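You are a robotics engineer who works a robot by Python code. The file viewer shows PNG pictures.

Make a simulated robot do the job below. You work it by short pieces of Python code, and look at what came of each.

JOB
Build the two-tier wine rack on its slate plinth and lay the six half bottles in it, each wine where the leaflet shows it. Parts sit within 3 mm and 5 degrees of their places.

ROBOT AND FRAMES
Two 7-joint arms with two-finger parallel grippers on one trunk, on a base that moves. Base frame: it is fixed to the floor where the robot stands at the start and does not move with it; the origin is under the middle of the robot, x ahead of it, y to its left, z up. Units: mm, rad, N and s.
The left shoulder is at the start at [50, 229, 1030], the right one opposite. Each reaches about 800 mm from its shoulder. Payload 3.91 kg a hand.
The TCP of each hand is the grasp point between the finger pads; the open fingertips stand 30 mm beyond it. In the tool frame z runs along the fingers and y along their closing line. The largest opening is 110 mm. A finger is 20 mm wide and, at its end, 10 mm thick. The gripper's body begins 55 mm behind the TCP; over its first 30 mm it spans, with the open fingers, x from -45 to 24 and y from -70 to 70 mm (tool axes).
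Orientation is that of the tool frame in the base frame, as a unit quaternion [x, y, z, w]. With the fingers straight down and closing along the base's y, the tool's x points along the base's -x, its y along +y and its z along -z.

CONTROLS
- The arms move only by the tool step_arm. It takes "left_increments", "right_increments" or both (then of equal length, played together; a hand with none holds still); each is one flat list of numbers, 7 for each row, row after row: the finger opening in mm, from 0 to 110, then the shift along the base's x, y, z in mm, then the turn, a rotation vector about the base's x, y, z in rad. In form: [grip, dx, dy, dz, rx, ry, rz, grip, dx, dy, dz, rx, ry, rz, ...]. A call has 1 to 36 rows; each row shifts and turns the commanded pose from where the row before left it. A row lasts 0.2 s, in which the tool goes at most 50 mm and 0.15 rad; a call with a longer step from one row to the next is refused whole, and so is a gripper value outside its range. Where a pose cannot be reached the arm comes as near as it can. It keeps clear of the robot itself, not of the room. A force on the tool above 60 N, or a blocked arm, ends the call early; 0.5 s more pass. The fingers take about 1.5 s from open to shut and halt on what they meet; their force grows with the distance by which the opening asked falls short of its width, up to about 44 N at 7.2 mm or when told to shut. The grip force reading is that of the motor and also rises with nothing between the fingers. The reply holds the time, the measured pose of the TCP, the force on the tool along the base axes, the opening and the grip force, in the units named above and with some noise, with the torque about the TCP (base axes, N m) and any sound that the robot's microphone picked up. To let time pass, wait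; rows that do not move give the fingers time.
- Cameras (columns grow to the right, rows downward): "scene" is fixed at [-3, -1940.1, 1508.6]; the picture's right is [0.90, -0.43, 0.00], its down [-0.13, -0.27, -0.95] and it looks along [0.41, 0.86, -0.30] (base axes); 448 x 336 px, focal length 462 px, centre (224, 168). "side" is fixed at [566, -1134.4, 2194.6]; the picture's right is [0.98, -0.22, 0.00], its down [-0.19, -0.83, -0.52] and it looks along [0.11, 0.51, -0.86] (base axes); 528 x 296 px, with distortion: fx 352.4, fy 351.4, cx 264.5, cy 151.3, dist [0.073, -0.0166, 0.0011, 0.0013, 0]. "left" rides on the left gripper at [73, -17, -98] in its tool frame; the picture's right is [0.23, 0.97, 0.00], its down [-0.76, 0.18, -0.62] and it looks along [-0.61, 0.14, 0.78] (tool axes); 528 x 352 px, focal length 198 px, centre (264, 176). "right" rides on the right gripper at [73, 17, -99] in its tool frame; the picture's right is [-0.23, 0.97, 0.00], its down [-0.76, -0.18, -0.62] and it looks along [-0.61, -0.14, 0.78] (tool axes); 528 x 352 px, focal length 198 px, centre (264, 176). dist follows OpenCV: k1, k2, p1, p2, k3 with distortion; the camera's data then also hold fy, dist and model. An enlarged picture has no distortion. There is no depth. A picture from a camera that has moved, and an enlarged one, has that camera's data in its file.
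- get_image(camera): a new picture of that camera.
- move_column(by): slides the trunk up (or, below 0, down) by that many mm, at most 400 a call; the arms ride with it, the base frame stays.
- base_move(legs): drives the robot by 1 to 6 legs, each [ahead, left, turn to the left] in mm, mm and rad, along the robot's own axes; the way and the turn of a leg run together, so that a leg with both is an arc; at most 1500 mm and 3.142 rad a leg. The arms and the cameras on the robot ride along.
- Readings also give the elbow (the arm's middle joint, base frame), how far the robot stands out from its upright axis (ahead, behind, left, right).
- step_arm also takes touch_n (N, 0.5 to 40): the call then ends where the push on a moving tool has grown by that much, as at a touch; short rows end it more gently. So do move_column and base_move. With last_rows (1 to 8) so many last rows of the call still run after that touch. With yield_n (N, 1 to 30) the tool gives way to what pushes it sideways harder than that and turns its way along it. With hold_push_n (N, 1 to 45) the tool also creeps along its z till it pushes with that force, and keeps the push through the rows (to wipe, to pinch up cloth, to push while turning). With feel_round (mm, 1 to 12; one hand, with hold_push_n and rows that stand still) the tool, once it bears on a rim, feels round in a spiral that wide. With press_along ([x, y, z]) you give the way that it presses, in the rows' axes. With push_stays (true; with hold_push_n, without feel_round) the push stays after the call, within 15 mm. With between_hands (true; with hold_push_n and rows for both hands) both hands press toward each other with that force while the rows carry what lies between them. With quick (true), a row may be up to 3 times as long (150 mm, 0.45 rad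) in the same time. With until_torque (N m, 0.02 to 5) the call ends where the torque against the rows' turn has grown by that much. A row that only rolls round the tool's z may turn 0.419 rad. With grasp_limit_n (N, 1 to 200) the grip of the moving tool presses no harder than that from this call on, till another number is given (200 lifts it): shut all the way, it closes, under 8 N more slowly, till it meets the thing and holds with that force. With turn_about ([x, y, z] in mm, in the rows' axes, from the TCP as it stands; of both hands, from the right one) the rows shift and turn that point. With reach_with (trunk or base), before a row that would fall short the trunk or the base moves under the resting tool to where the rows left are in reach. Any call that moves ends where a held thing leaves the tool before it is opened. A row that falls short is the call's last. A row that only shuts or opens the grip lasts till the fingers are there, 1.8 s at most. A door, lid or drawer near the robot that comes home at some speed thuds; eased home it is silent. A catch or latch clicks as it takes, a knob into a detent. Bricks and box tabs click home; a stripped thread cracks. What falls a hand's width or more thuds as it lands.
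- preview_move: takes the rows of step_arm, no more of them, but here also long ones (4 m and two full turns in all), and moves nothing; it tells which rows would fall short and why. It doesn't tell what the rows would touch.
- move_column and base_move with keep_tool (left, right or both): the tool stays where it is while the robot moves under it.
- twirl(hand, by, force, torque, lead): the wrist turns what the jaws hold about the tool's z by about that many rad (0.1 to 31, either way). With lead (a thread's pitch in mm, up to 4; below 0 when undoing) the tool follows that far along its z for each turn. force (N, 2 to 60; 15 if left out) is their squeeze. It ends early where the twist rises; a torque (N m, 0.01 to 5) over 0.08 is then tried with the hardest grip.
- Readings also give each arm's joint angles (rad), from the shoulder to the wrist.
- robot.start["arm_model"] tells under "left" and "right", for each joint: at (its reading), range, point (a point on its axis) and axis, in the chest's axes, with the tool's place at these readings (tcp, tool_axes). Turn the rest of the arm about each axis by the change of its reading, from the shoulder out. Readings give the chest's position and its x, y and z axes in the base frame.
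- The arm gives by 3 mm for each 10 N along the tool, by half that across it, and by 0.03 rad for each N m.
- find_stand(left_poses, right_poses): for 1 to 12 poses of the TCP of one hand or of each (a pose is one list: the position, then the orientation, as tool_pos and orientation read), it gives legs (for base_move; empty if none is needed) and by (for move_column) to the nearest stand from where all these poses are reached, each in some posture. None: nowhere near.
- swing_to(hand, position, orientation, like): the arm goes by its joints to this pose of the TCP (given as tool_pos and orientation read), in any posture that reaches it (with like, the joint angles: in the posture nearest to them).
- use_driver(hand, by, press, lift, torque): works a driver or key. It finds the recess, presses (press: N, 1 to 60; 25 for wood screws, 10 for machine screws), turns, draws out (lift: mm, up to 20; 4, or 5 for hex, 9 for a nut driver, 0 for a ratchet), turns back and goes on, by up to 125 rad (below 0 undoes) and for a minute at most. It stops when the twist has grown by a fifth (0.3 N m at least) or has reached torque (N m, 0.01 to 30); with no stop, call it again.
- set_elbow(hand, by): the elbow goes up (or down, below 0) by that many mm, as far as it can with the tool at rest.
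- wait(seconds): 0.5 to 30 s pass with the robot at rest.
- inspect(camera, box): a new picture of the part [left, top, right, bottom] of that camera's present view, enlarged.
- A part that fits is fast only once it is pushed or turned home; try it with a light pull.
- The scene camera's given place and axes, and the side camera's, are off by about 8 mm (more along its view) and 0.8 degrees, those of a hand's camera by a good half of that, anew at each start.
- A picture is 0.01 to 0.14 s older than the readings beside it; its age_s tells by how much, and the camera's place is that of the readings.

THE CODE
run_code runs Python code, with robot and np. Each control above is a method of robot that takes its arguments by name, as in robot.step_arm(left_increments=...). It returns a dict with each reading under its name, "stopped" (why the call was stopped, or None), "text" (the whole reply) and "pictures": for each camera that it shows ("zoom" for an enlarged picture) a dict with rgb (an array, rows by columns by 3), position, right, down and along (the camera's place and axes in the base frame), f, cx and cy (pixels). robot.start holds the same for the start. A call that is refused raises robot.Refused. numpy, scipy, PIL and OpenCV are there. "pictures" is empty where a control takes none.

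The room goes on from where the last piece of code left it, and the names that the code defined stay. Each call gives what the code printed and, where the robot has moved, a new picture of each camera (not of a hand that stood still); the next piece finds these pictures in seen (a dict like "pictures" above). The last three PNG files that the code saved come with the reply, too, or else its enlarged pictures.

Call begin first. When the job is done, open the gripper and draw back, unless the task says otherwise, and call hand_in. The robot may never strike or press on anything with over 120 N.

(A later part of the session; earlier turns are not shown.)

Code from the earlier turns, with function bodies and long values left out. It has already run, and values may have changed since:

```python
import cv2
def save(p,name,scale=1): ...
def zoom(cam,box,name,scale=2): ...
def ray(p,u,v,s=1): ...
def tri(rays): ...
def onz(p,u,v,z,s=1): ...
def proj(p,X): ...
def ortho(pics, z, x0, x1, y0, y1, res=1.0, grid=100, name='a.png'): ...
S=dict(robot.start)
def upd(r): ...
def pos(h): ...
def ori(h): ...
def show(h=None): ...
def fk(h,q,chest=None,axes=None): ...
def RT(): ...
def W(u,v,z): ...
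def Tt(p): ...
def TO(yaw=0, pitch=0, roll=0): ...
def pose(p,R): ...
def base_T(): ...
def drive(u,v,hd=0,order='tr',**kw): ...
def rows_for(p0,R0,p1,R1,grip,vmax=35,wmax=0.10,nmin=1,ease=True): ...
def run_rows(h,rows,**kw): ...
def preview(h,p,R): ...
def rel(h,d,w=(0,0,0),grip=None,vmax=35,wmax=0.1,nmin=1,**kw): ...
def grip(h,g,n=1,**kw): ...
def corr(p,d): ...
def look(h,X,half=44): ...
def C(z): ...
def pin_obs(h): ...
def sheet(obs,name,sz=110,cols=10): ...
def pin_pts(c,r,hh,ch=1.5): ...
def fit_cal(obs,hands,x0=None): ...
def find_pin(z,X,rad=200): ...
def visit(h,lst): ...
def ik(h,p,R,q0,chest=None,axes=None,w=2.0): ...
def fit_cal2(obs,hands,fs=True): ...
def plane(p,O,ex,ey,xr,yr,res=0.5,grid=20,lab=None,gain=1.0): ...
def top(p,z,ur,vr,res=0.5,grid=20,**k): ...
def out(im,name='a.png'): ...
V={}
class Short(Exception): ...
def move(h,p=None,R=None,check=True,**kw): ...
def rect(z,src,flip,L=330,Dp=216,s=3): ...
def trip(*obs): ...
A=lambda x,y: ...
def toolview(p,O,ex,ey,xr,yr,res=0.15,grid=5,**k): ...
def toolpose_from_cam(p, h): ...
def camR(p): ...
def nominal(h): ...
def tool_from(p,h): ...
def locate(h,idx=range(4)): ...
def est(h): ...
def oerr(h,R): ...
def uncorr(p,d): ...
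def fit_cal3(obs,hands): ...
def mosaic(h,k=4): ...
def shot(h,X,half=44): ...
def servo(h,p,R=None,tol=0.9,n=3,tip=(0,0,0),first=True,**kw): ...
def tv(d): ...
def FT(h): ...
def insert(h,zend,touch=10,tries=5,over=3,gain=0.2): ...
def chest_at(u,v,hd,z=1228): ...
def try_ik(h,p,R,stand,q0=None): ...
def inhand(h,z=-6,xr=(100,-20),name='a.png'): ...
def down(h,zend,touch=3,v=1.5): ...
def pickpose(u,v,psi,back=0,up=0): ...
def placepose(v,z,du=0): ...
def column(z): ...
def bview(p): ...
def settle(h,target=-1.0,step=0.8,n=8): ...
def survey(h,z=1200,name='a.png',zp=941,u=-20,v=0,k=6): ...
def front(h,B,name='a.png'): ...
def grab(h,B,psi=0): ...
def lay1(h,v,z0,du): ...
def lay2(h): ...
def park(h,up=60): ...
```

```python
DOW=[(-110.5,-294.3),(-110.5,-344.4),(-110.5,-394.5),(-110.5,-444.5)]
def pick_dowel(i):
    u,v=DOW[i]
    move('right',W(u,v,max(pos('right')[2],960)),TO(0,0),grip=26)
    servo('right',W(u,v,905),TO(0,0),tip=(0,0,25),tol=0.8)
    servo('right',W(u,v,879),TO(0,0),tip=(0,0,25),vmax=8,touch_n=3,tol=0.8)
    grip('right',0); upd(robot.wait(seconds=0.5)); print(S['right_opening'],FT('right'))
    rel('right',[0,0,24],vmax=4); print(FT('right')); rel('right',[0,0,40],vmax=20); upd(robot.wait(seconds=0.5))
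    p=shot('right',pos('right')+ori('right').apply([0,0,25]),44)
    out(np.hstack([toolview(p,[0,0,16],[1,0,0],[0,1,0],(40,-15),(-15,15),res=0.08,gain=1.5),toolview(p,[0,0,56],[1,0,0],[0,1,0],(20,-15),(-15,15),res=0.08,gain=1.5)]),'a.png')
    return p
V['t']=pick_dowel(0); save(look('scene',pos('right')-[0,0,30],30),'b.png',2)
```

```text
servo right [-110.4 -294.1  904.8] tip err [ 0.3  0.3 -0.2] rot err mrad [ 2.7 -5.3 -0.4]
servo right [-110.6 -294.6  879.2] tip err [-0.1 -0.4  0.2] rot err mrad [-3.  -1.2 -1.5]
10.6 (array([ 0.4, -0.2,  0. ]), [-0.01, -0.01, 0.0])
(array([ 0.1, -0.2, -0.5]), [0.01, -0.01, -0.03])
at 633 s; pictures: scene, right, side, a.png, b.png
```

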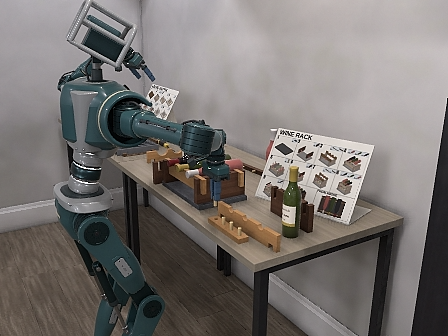

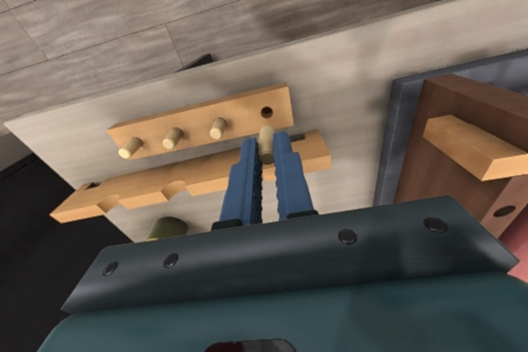

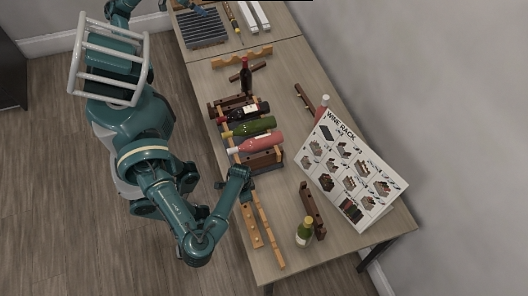

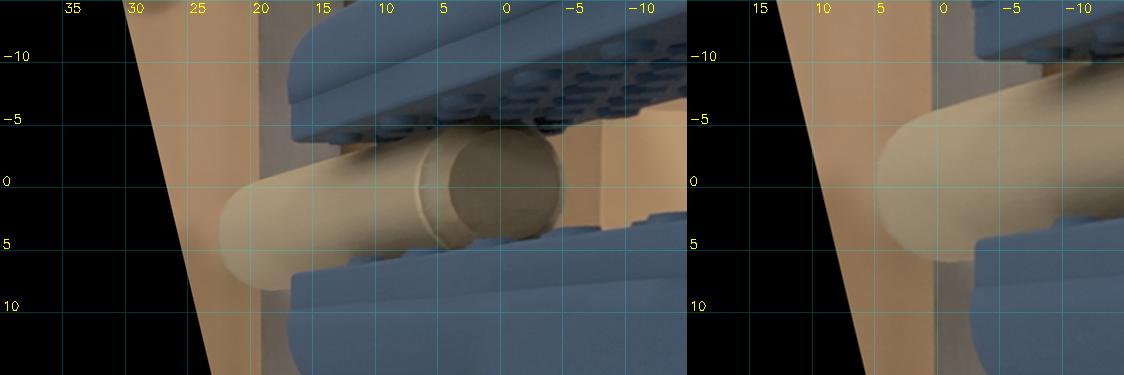

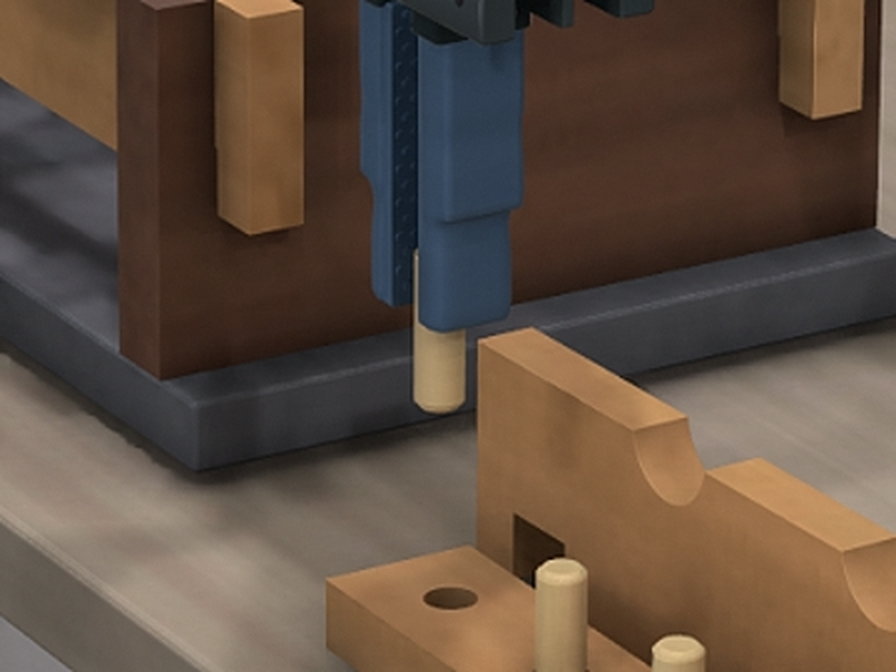

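```python
def find_hole(p,u,v,z,rng=4,r=6.4,name=None):
    res=0.1; im=top(p,z,(u-15,u+15),(v-15,v+15),res,0); g=cv2.GaussianBlur(np.log(im.astype(float).mean(2)+8),(0,0),1.5)
    n=int(8.5/res); yy,xx=np.mgrid[-n:n+1,-n:n+1]*res; rr=np.hypot(xx,yy)
    k=((rr>r)&(rr<r+0.8))*1.0; k2=((rr<r)&(rr>r-0.8))*1.0; k=k/k.sum()-k2/k2.sum()
    sc=cv2.filter2D(g,-1,k); c=im.shape[0]//2; m=int(rng/res); sub=sc[c-m:c+m,c-m:c+m]
    i,j=np.unravel_index(sub.argmax(),sub.shape); i+=c-m; j+=c-m
    if name:
        o=im.copy(); cv2.circle(o,(int(j),int(i)),int(r/res),(0,255,0),1); out(o,name)
    return np.array([u+15-(i+.5)*res,v+15-(j+.5)*res]),round(float(sub.max()),2)
HOLES=[(42,140.7),(-42,140.7),(42,-139.3),(-42,-139.3)]
def put_dowel(k,off=(0.4,0)):
    u,v=HOLES[k]; h='right'
    a=Tt(pos(h)); move(h,W(a[0],a[1],1075),TO(0,0)); move(h,W(u,v,1075),TO(0,0))
    servo(h,W(u,v,1035),TO(0,0),tip=(0,0,56),tol=1.2)
    p=shot(h,W(u,v,941),44); c,sc=find_hole(p,u,v,941,name='c.png'); tp,tR=p['tool']
    tip=Tt(tp+tR.apply([-off[0],off[1],56])); e=c-tip[:2]; print('hole',c,sc,'tip',tip,'err',e)
    rel(h,tv([e[0],e[1],-32]),vmax=10); upd(robot.wait(seconds=0.5))
    p=shot(h,W(u,v,941),44); c2,sc=find_hole(p,c[0],c[1],941,rng=3,name='a.png'); tp,tR=p['tool']
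    tip=Tt(tp+tR.apply([-off[0],off[1],56])); e=c2-tip[:2]; print('hole',c2,sc,'tip',tip,'err',e)
    if 0.5<np.linalg.norm(e)<2.5: rel(h,tv([e[0],e[1],0]))
    down(h,972,touch=5,v=1.5)
put_dowel(0); save(look('scene',W(42,140,960),30),'b.png',2)
```

```text
off by [ 2.4 -2.1 -2.3] 0.52 deg
  off by [2.2 2.6 0.6] 0.32 deg
  off by [-3.2 -0.3  2.1] 0.12 deg
servo right [  41.4  140.1 1035.3] tip err [-0.8 -0.6  0.3] rot err mrad [0.4 4.1 0.5]
hole [ 40.3 139.4] 1.03 tip [ 41.4 138.8 979.4] err [-1.1  0.6]
hole [ 41.8 138.8] 0.58 tip [ 42.1 137.7 947.6] err [-0.3  1.1]
STOPPED stopped in row 11 (right hand): the force on the tool changed by as much as was asked; the commanded pose now lies on the row's line, as far along as the tool got
 at [ 40.7 142.  995.1] F (array([1.7, 1.1, 0.1]), [-0.01, -0.02, 0.02]) (array([ 0.7, -0.2,  0.7]), [0.03, -0.0, -0.01])
at 647 s; pictures: scene, right, side, c.png, a.png, b.png
```

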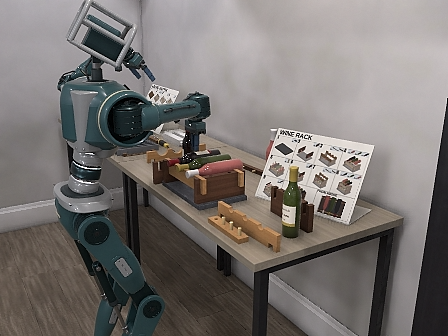

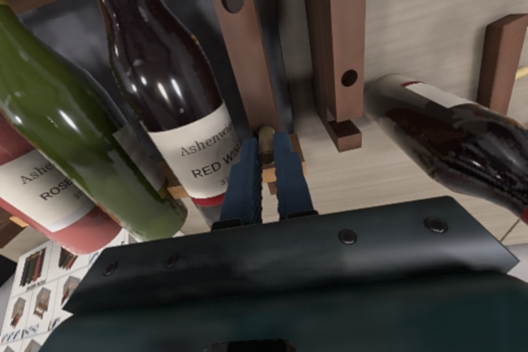

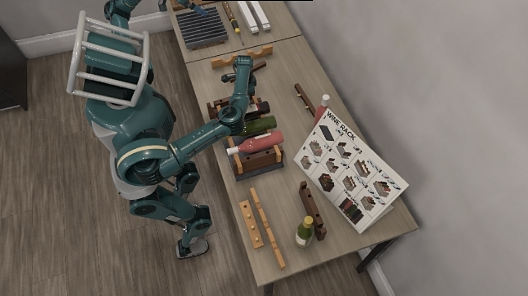

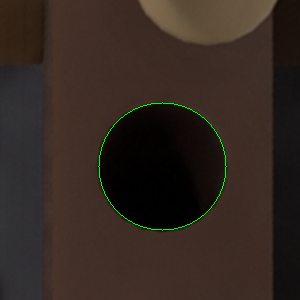

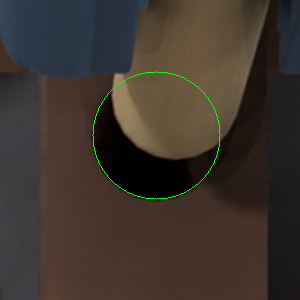

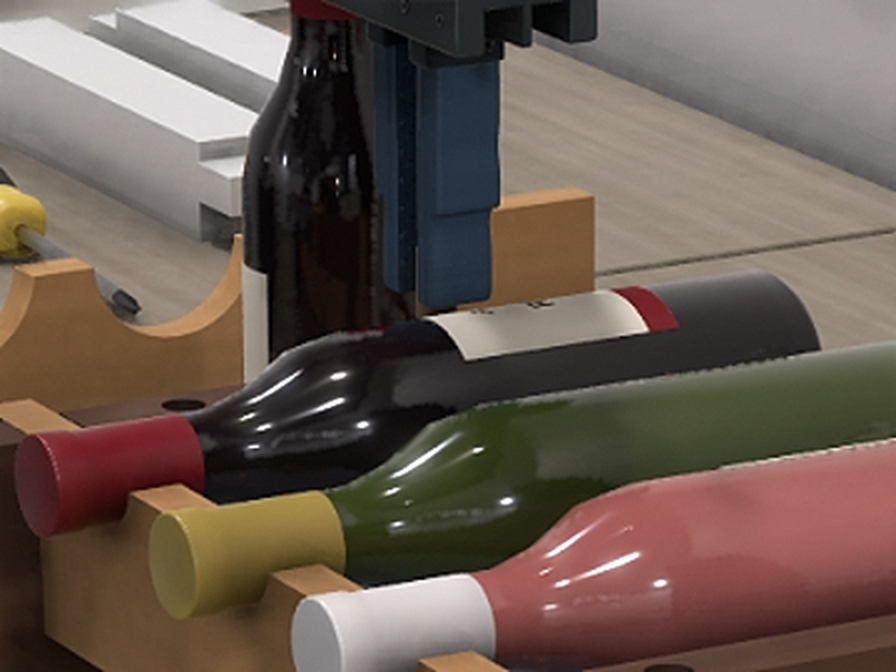

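```python
p=shot('right',W(42,140,945),44); out(top(p,941,(22,62),(120,160),0.07,5,gain=1.8),'a.png'); tp,tR=p['tool']; print(Tt(tp+tR.apply([-.4,0,55])))
rel('right',tv([0.5,0,0]))
insert('right',976,touch=7,tries=3,over=4)
p=shot('right',W(42,140,945),44); out(top(p,941,(22,62),(120,160),0.07,5,gain=1.8),'b.png')
```

```text
[ 41.1 140.6 940.4]
STOPPED stopped in row 12 (right hand): the force on the tool changed by as much as was asked; the commanded pose now lies on the row's line, as far along as the tool got
 at [ 40.6 139.8 977.3] F [ 0.3 -0.3  0.6] [1.5 1.1 0.4] M [-0.01, 0.0, 0.0]
STOPPED stopped in row 4 (right hand): the force on the tool changed by as much as was asked; the commanded pose now lies on the row's line, as far along as the tool got
 at [ 42.5 141.  977.7] F [-2.1 -2.2  0.3] [-1.5 -2.3  0.6] M [-0.06, 0.04, -0.03]
STOPPED stopped in row 4 (right hand): the force on the tool changed by as much as was asked; the commanded pose now lies on the row's line, as far along as the tool got
 at [ 41.8 141.1 977.6] F [-0.9  0.1  1.6] [ 2.  -0.8  1.3] M [-0.06, -0.04, 0.0]
at 656 s; pictures: scene, right, side, a.png, b.png
```

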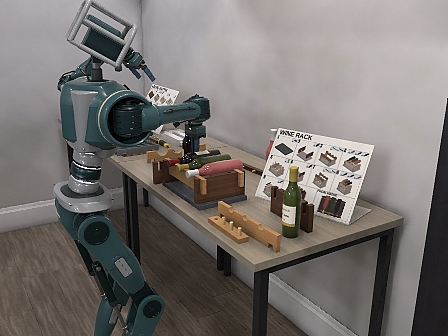

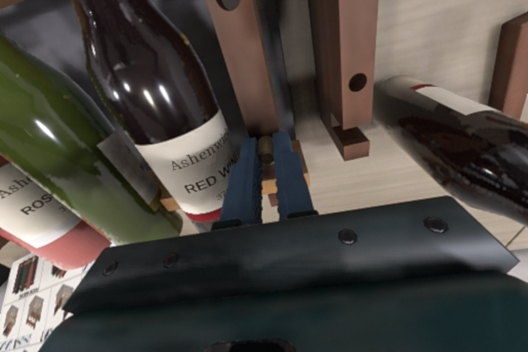

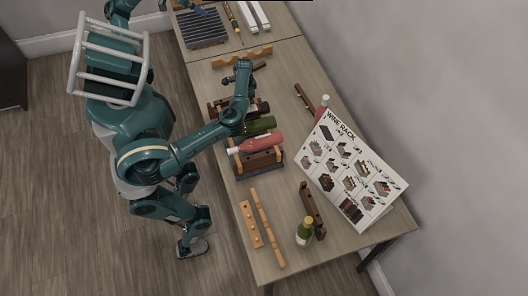

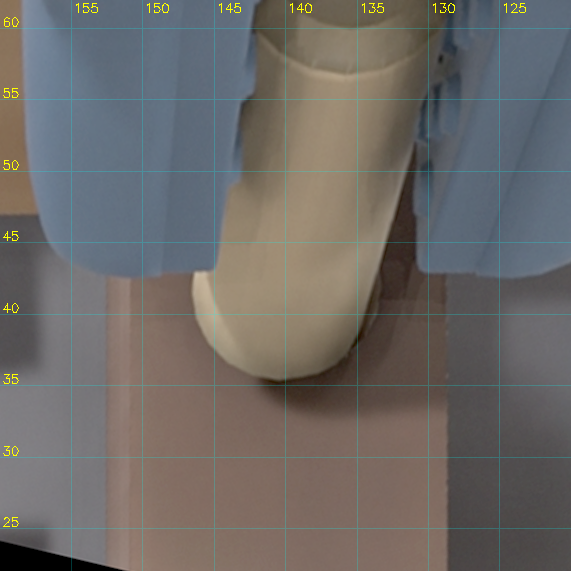

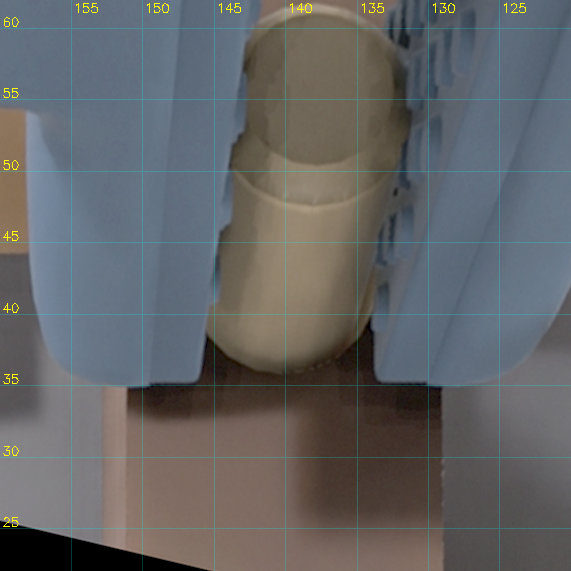

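```python
def finish_dowel():
    h='right'
    if est(h)[0][2]>979: insert(h,977.5,touch=7,tries=4,over=4)
    z=est(h)[0][2]
    if z>979.2: raise Short('dowel not home %.1f'%z)
    grip(h,24); upd(robot.wait(seconds=0.5)); rel(h,[0,0,25],vmax=8); rel(h,[0,0,70],vmax=30)
finish_dowel()
move('right',W(-100,-280,1072),TO(0,0))
V['t']=pick_dowel(1); import shutil; shutil.copy('a.png','d.png')
```

```text
off by [ 4.2 -0.1 -0.6] 0.42 deg
  off by [-2.8 -3.4 -0.3] 0.25 deg
servo right [-110.1 -344.2  905.5] tip err [0.4 0.2 0.5] rot err mrad [-1.5  2.7  4. ]
servo right [-110.2 -344.1  878.8] tip err [ 0.2  0.3 -0.2] rot err mrad [-1.5  2.8  3.5]
10.2 (array([ 0.4,  0.3, -0.5]), [0.03, -0.0, -0.02])
(array([-0.1,  0.2,  0.2]), [-0.02, -0.01, -0.01])
at 676 s; pictures: scene, right, side, a.png, d.png
```

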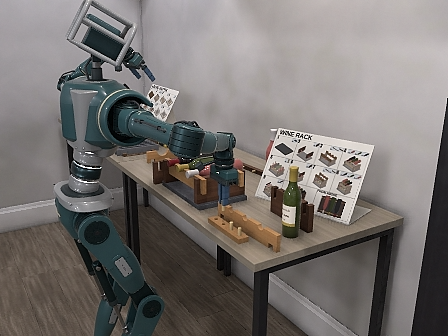

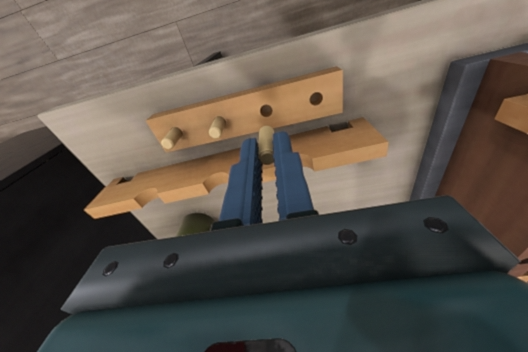

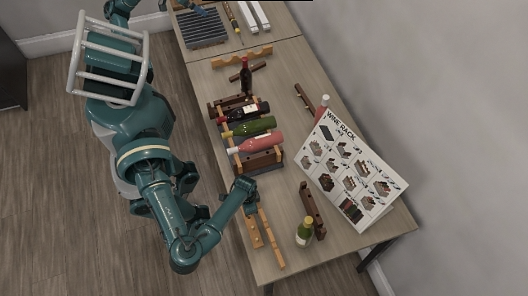

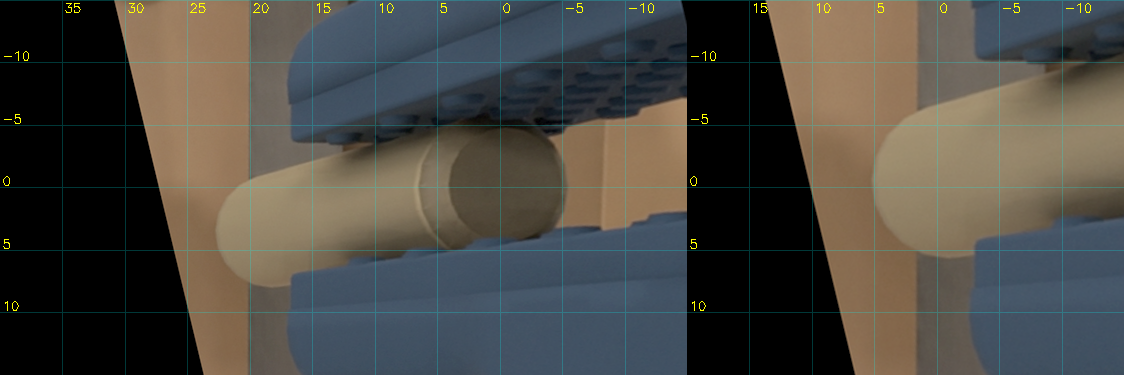

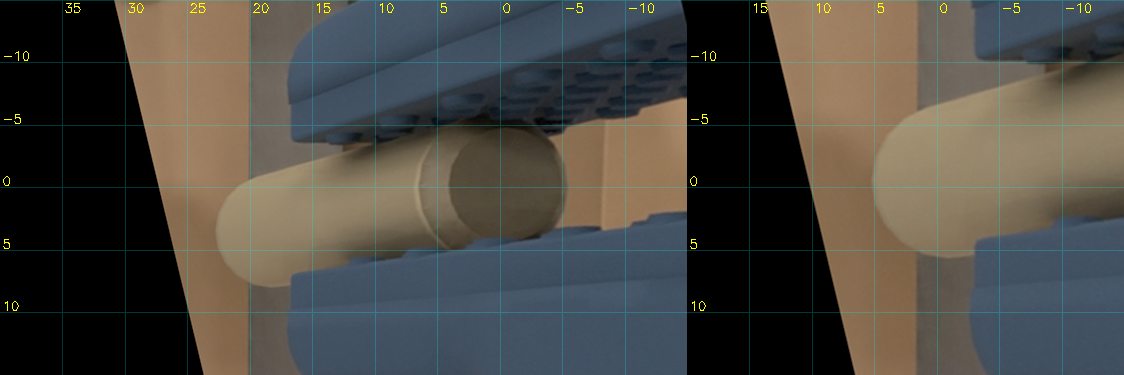

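```python
put_dowel(1,off=(0.3,0)); finish_dowel(); shutil.copy('a.png','d.png')
move('right',W(-100,-300,1072),TO(0,0))
V['t']=pick_dowel(2)
```

```text
off by [-0.1  3.5  1.6] 0.27 deg
servo right [ -41.7  141.8 1033.2] tip err [ 0.2  1.1 -1.8] rot err mrad [ 0.2  2.4 -2.7]
hole [-42.1 140.6] 1.08 tip [-41.1 141.9 977.2] err [-1.1 -1.3]
hole [-42.6 139.1] 0.5 tip [-44.3 138.8 947.4] err [1.7 0.3]
STOPPED stopped in row 21 (right hand): the force on the tool changed by as much as was asked; the commanded pose now lies on the row's line, as far along as the tool got
 at [-42.1 140.4 976.8] F (array([-0.6,  1.1,  0.6]), [0.01, 0.03, -0.01]) (array([0.8, 2.5, 0.2]), [0.07, -0.05, -0.03])
servo right [-109.  -394.3  904.6] tip err [ 1.3  0.2 -0.4] rot err mrad [-0.9  4.7 -1.5]
servo right [-109.9 -395.1  879.4] tip err [ 0.5 -0.7  0.4] rot err mrad [-1.3  5.  -1.9]
10.6 (array([-0.3, -0.2, -0.4]), [-0.0, -0.01, 0.0])
(array([0.3, 0.4, 0.4]), [-0.02, 0.01, 0.02])
at 715 s; pictures: scene, right, side, c.png, d.png, a.png
```

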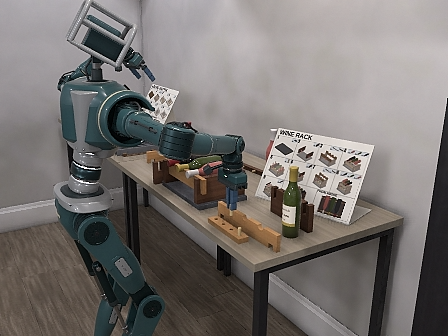

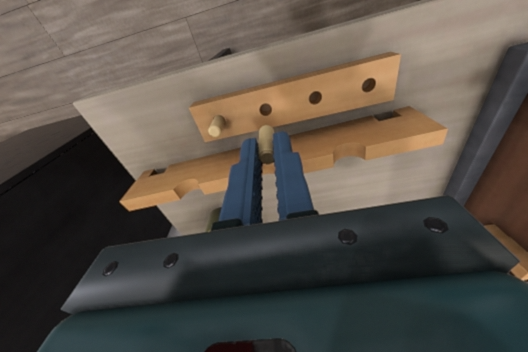

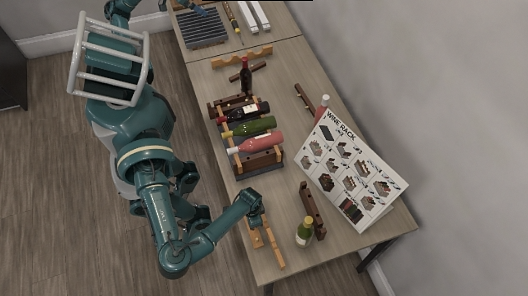

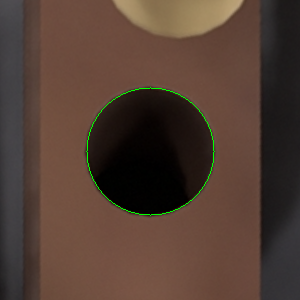

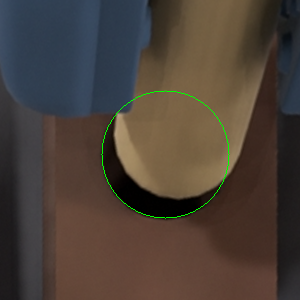

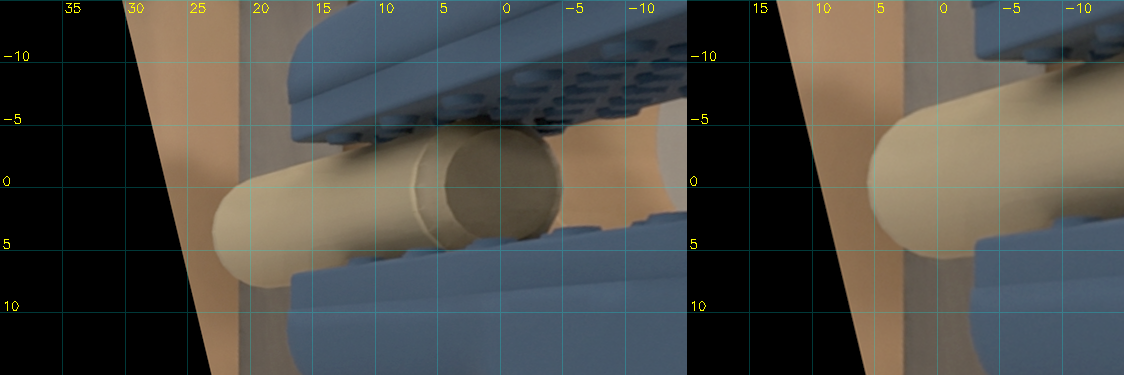

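```python
put_dowel(2,off=(0.0,0)); finish_dowel(); shutil.copy('a.png','d.png')
move('right',W(-100,-340,1072),TO(0,0))
V['t']=pick_dowel(3)
```

```text
off by [0.3 3.2 0.8] 0.17 deg
servo right [  42.5 -140.1 1035.4] tip err [ 0.4 -0.7  0.4] rot err mrad [ 1.2  2.  -1.2]
hole [  42.5 -140.8] 0.97 tip [  43.4 -140.5  979.6] err [-1.  -0.3]
hole [  42.4 -140. ] 0.46 tip [  42.3 -140.9  947.8] err [0.1 0.9]
STOPPED stopped in row 23 (right hand): the force on the tool changed by as much as was asked; the commanded pose now lies on the row's line, as far along as the tool got
 at [  41.7 -139.9  977.3] F (array([0.7, 0.6, 0.2]), [-0.03, -0.01, 0.03]) (array([ 1. , -0.6,  0.7]), [0.01, -0.01, 0.03])
  off by [ 2.2 -0.9  2.5] 0.27 deg
servo right [-110.6 -444.1  904.9] tip err [-0.2  0.4 -0.1] rot err mrad [-3.8  3.8 -2.4]
servo right [-110.9 -444.   879.2] tip err [-0.3  0.3  0.2] rot err mrad [-7.  -3.5 -4. ]
10.5 (array([-0.7,  0.5,  0.1]), [0.0, 0.0, 0.0])
(array([-0.1,  0.4,  0.6]), [0.01, 0.03, -0.03])
at 750 s; pictures: scene, right, side, c.png, d.png, a.png
```

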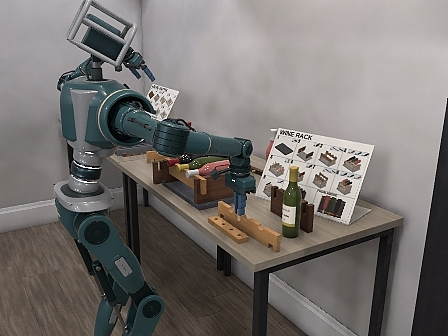

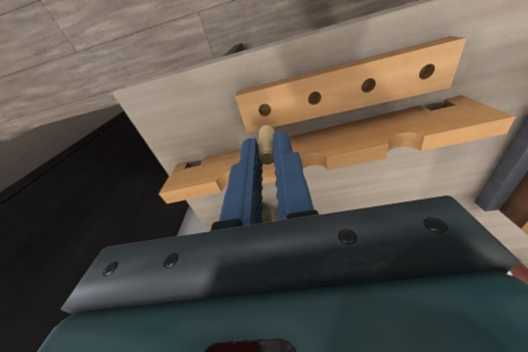

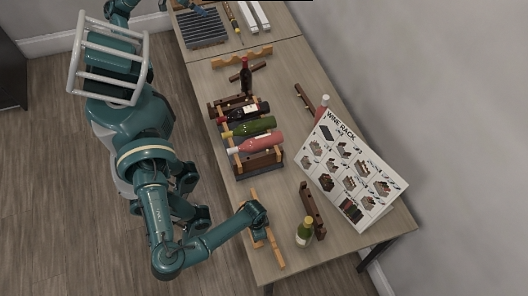

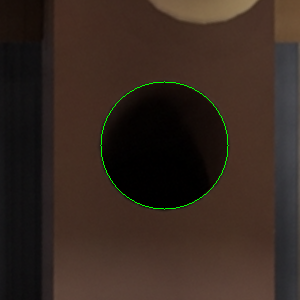

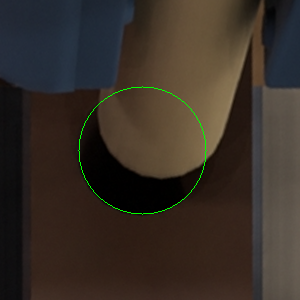

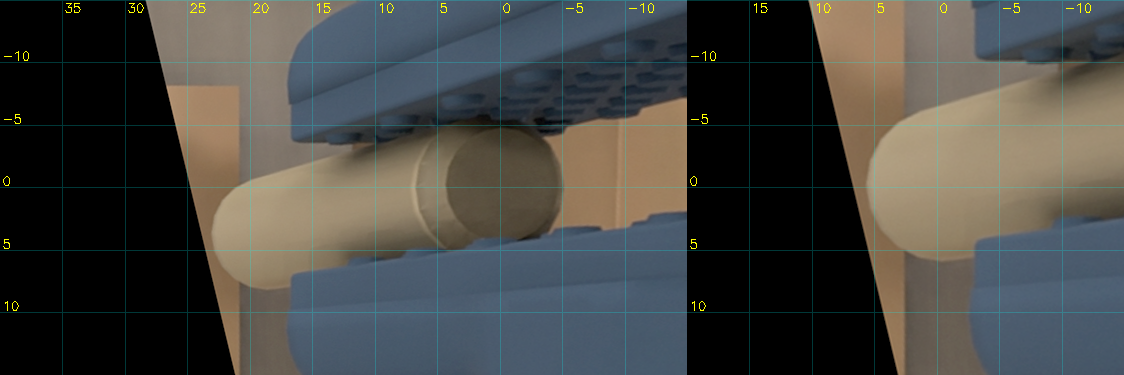

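```python
put_dowel(3,off=(0.0,0)); finish_dowel()
V['t']=survey('right',1190,u=-40,v=0,zp=961)
save(look('scene',W(0,0,945),55),'b.png',2)
```

```text
off by [ 3.6 -1.3  2.9] 0.4 deg
servo right [ -43.2 -140.  1035.5] tip err [-1.4 -0.7  0.5] rot err mrad [-1.3  2.9  4.5]
hole [ -43.9 -139.8] 0.99 tip [ -43.7 -140.1  979. ] err [-0.1  0.3]
hole [ -41.  -139.9] 0.45 tip [ -41.9 -139.2  947.3] err [ 0.9 -0.7]
STOPPED stopped in row 23 (right hand): the force on the tool changed by as much as was asked; the commanded pose now lies on the row's line, as far along as the tool got
 at [ -41.5 -139.1  977.5] F (array([-0.7,  0.1,  0.8]), [0.02, 0.03, 0.01]) (array([-0.4, -0.2,  0.1]), [-0.04, 0.03, 0.0])
cam [-102.9   15.5 1289.8]
at 772 s; pictures: scene, right, side, c.png, a.png, b.png
```

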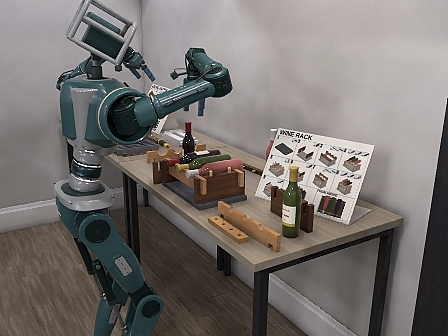

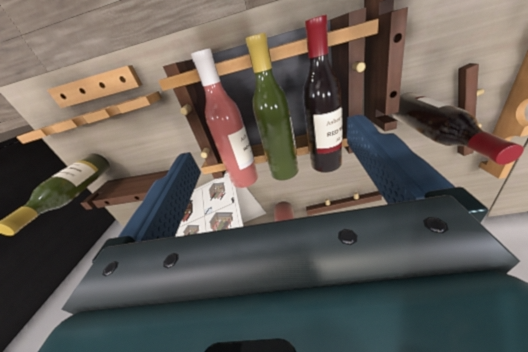

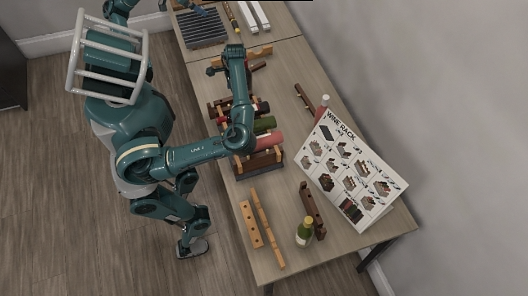

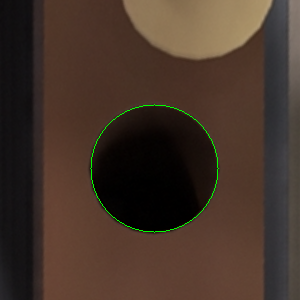

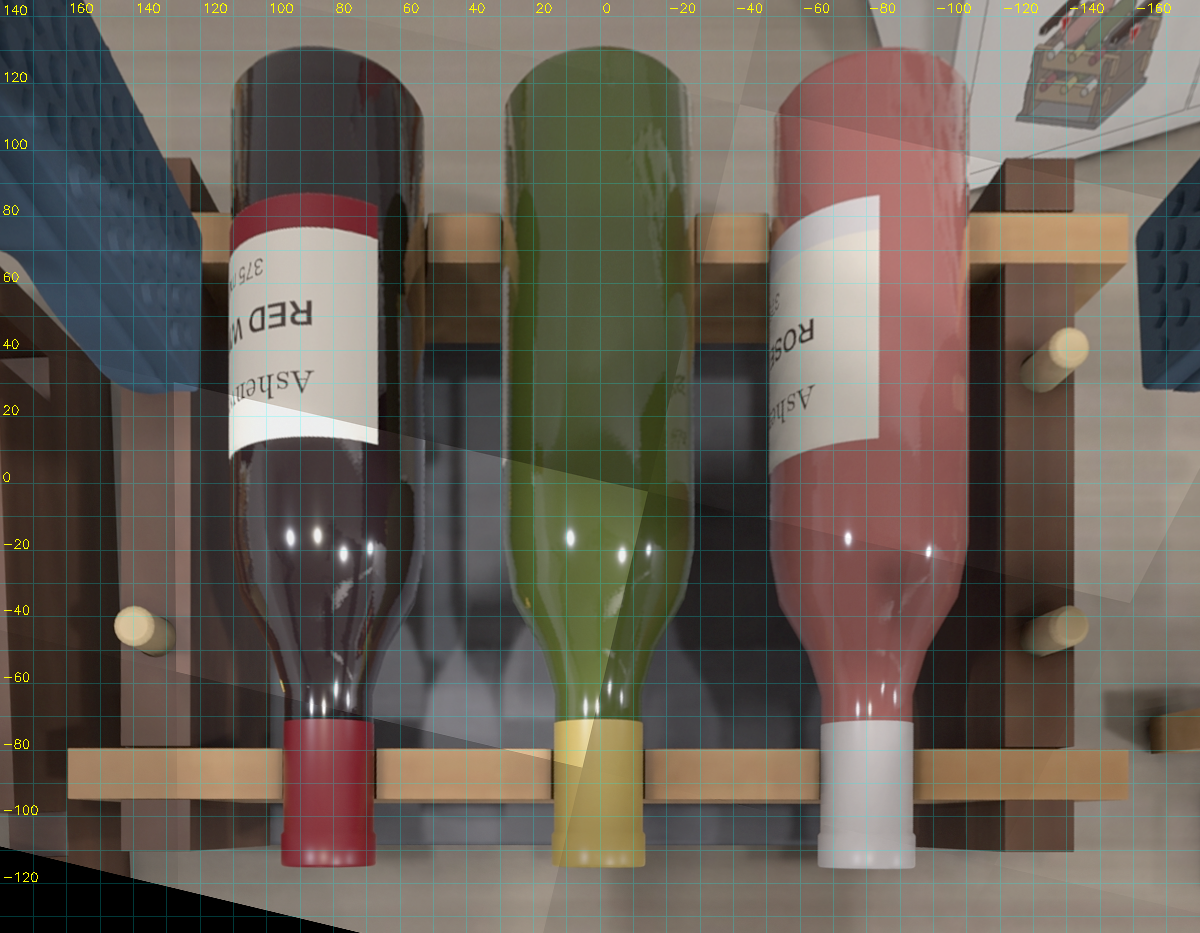

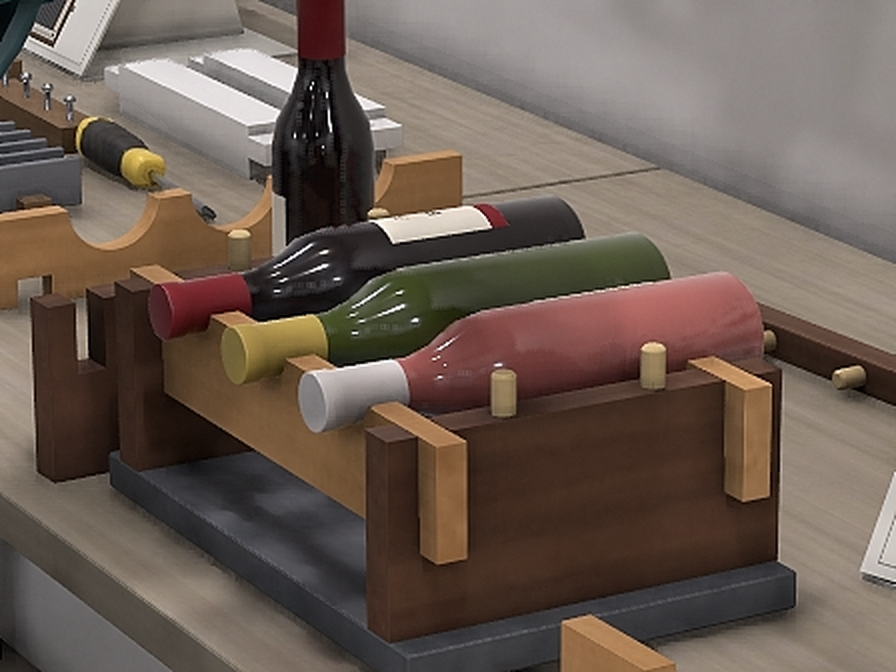

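```python
move('right',W(-40,-200,1180),TO(-45,0),grip=40)
column(1250)
drive(-385,-50,0)
move('right',W(132.5,-409.7,1180),TO(-91.85,0))
servo('right',W(132.5,-409.7,1030),TO(-91.85,0)); show('right')
def armclear(h,obs):
    pts=Tt(fk(h,S[h+'_joint angles'])[2]); seg=np.vstack([pts[1]+(pts[3]-pts[1])*t for t in np.linspace(0,1,20)]+[pts[3]+(pts[5]-pts[3])*t for t in np.linspace(0,1,20)])
    for o in obs: print('  arm axis to',o,round(np.linalg.norm(seg-np.array(o),axis=1).min()))
armclear('right',[(58.5,-500.4,1060)])
V['t']=mosaic('right',4)
h1=find_hole(V['t'],133.8,-367.6,918.5,name='b.png'); h2=find_hole(V['t'],131.1,-451.8,918.5,name='c.png'); print(h1,h2)
out(top(V['t'],918.5,(90,180),(-540,-290),0.22,10),'a.png')
```

```text
off by [ 4.4 -1.6  0.9] 0.48 deg
chest 1249.1 None
base [-384.2  -53.5    0.3] None
servo right [ 133.5 -409.4 1029.5] tip err [ 1.   0.3 -0.5] rot err mrad [ 0.7  3.3 -4.8]
right p [ 871.1 -659.  1028.6] x [-0.078, 0.997, 0.0] z [-0.003, -0.0, -1.0] F [0.3, -1.0, -0.2] M [-0.01, 0.02, 0.01] open 40.4 gf 0.1 
   q [1.621, 0.97, -1.747, 1.445, -1.524, 1.443, -1.063] elb [608.9, -809.7, 1256.3]
t 785.1 base [315.8, -365.5, 0.12] chest [316.2, -365.5, 1250.7] out [572.0, 295.0, 599.0, 537.0] stopped None
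  arm axis to (58.5, -500.4, 1060) 179
(array([ 133.2, -370. ]), 0.85) (array([ 130.2, -454.6]), 1.11)
at 785 s; pictures: scene, right, left, side, b.png, c.png, a.png
```

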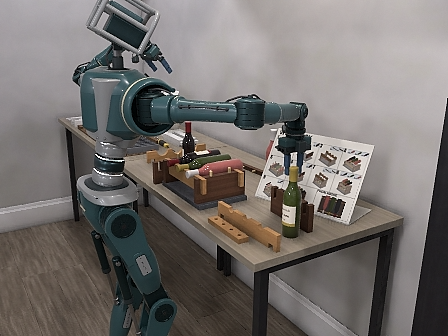

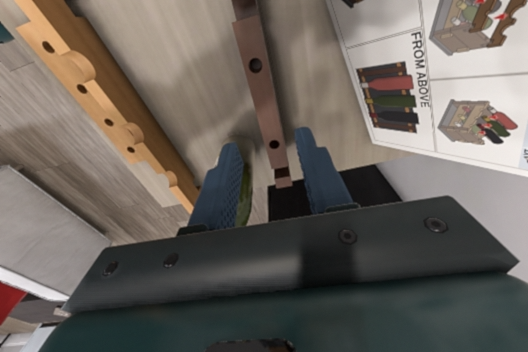

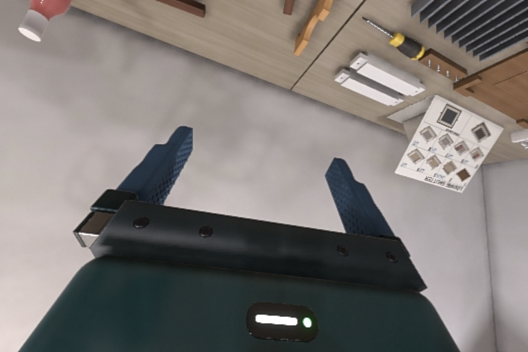

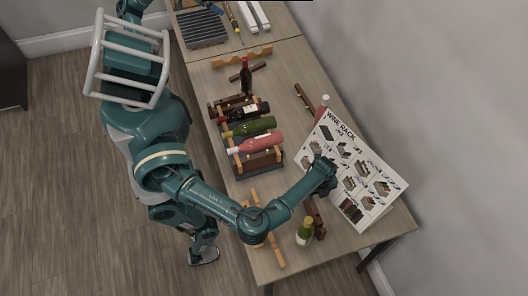

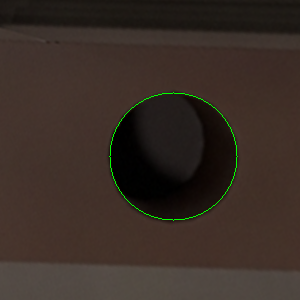

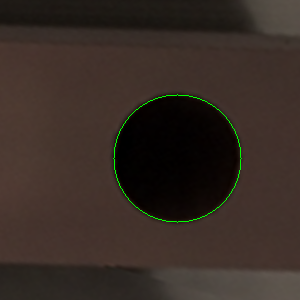

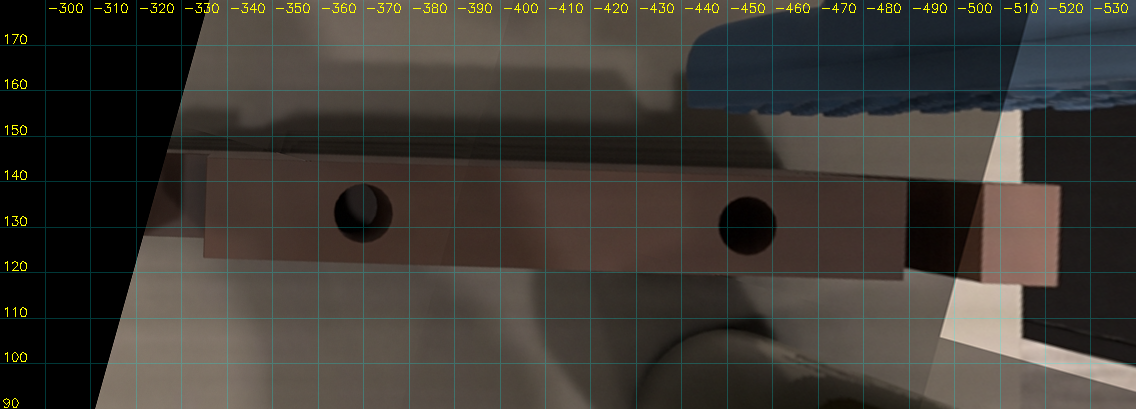

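```python
R=TO(-92.0,0)
servo('right',W(131.8,-411.7,960),R,vmax=20); armclear('right',[(58.5,-500.4,1060)])
servo('right',W(131.8,-411.7,912),R,vmax=12,touch_n=4); armclear('right',[(58.5,-500.4,1060)])
grip('right',0); upd(robot.wait(seconds=0.5)); print(Tt(est('right')[0]),FT('right'),S['right_opening'])
rel('right',[0,0,20],vmax=8); print(FT('right'))
move('right',W(134,-408,1170),R,vmax=25)
inhand('right',z=-6.5);
```

```text
off by [-3.5  1.1  1.2] 0.43 deg
servo right [ 133.1 -411.5  960.8] tip err [1.3 0.2 0.8] rot err mrad [-0.4  4.3 -3.3]
  arm axis to (58.5, -500.4, 1060) 125
servo right [ 132.5 -410.9  911.4] tip err [ 0.7  0.8 -0.6] rot err mrad [ 0.6 -3.7 -2.3]
  arm axis to (58.5, -500.4, 1060) 93
[ 132.5 -410.9  911.4] (array([ 0.9,  0.9, -0.3]), [-0.02, -0.01, 0.02]) 21.5
(array([-0. ,  0.6, -3.5]), [0.02, -0.02, 0.02])
  off by [0.9 3.1 1.6] 0.28 deg
at 801 s; pictures: scene, right, side, a.png
```

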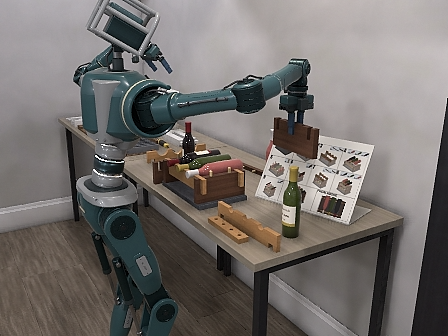

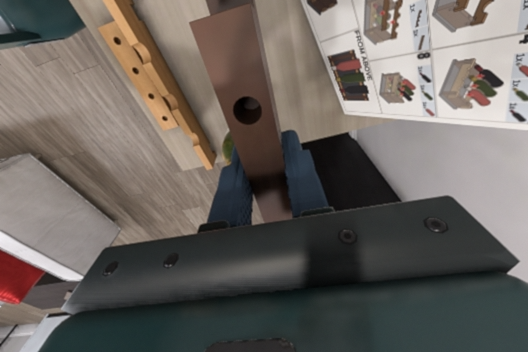

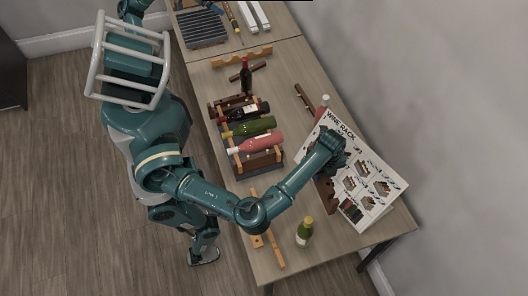

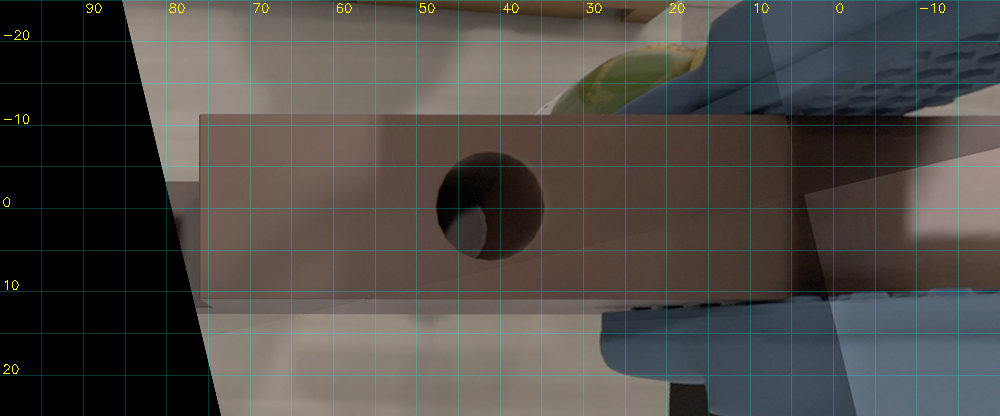

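```python
move('right',W(40,-200,1175),TO(-60,0)); move('right',W(0,-140,1150),TO(0,0))
servo('right',W(-0.5,-139.5,1062),TO(0,0),tip=(0,0,91),tol=0.7,n=4,vmax=20)
save(look('scene',W(0,-140,970),40),'a.png',2)
down('right',1029,touch=8,v=2)
save(look('scene',W(0,-140,970),40),'b.png',2)
```

```text
servo right [  -0.1 -139.6 1062.7] tip err [0.5 0.1 0.7] rot err mrad [ 1.7 -0.8  3.1]
STOPPED stopped in row 18 (right hand): the force on the tool changed by as much as was asked; the commanded pose now lies on the row's line, as far along as the tool got
 at [  -0.7 -141.1 1034.8] F (array([-0.3,  0.4, -2.2]), [-0.01, 0.02, -0.02]) (array([ 0.2, -0.2, -3.3]), [0.04, 0.01, 0.02])
at 816 s; pictures: scene, right, side, a.png, b.png
```

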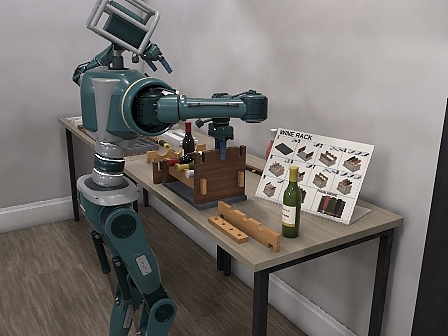

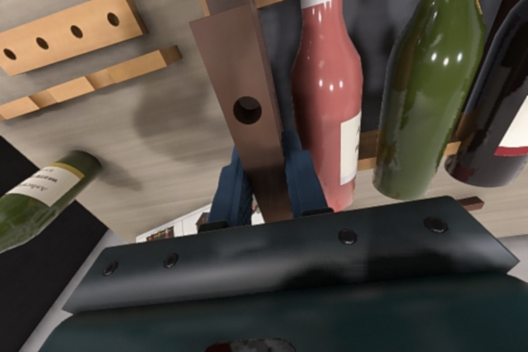

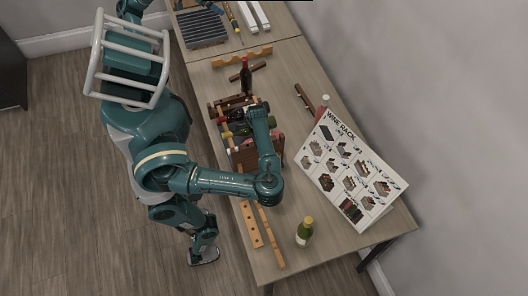

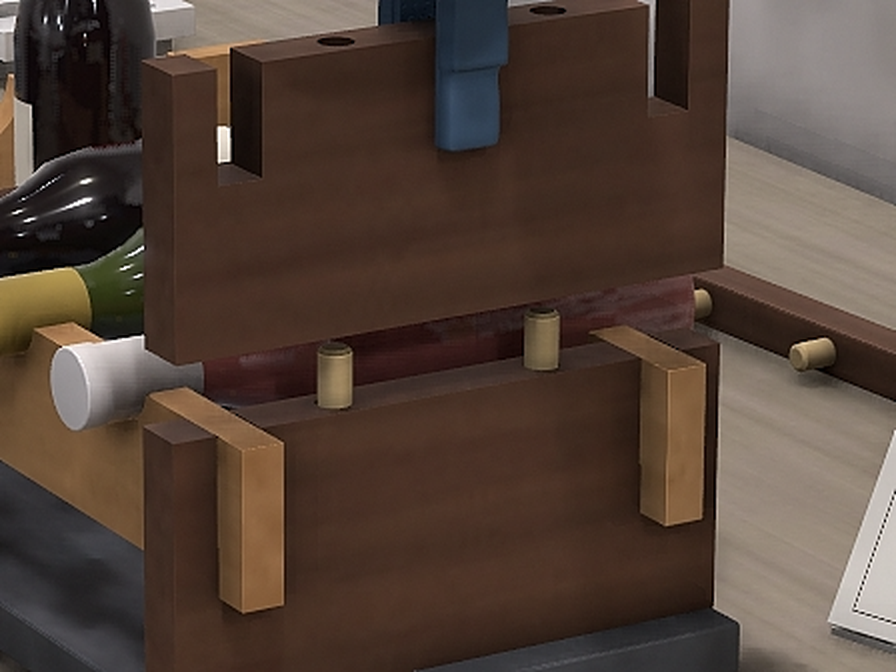

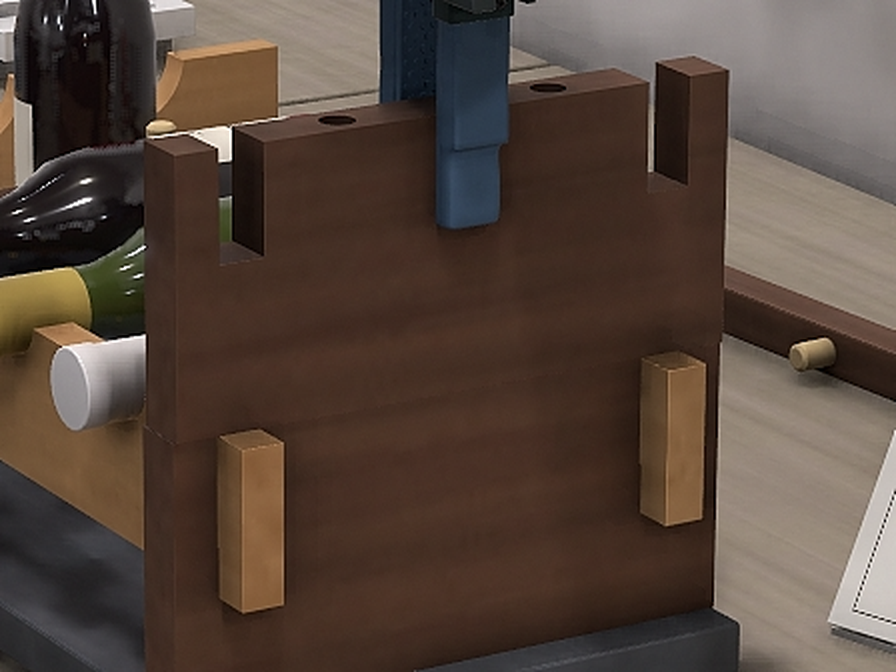

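```python
rel('right',tv([0,0.9,-0.5])); upd(robot.wait(seconds=0.5)); rel('right',[0,0,-1.0]); upd(robot.wait(seconds=0.5)); print(Tt(est('right')[0]),FT('right'))
grip('right',40); upd(robot.wait(seconds=0.5)); rel('right',[0,0,60],vmax=15); move('right',W(0,-200,1220),TO(0,10)); park('right')
drive(-440,-20,0)
move('left',W(-20,230,1220),TO(0,10),grip=40); move('left',W(-20.5,212,1130),TO(2.3,0))
servo('left',W(-20.5,212,1030),TO(2.3,0)); show('left')
V['t']=mosaic('left',4)
h1=find_hole(V['t'],21.5,213.7,918.5,name='b.png'); h2=find_hole(V['t'],-62.5,210.3,918.5,name='c.png'); print(h1,h2)
out(top(V['t'],918.5,(-120,110),(130,300),0.3,10),'a.png')
```

```text
[  -2.1 -139.4 1034. ] (array([-0.5, -0.1, -1.2]), [-0.01, -0.1, -0.01])
base [-445.7  -15.7    0.1] None
servo left [ -20.6  211.8 1030.9] tip err [-0.1 -0.2  0.9] rot err mrad [-3.2  0.8 -2.7]
left p [ 645.6  -60.2 1031.5] x [-0.988, -0.152, 0.0] z [0.0, -0.002, -1.0] F [0.0, 0.3, 0.2] M [0.0, -0.01, 0.01] open 40.2 gf 0.1 
   q [1.721, 0.944, -1.855, 1.97, -1.552, 1.384, -2.093] elb [445.3, 158.3, 1273.0]
t 834.5 base [249.9, -334.8, 0.116] chest [255.2, -336.3, 1252.5] out [466.0, 295.0, 536.0, 600.0] stopped None
(array([ 22.6, 212.5]), 0.86) (array([-61.5, 209.2]), 0.91)
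at 835 s; pictures: scene, right, left, side, b.png, c.png, a.png
```

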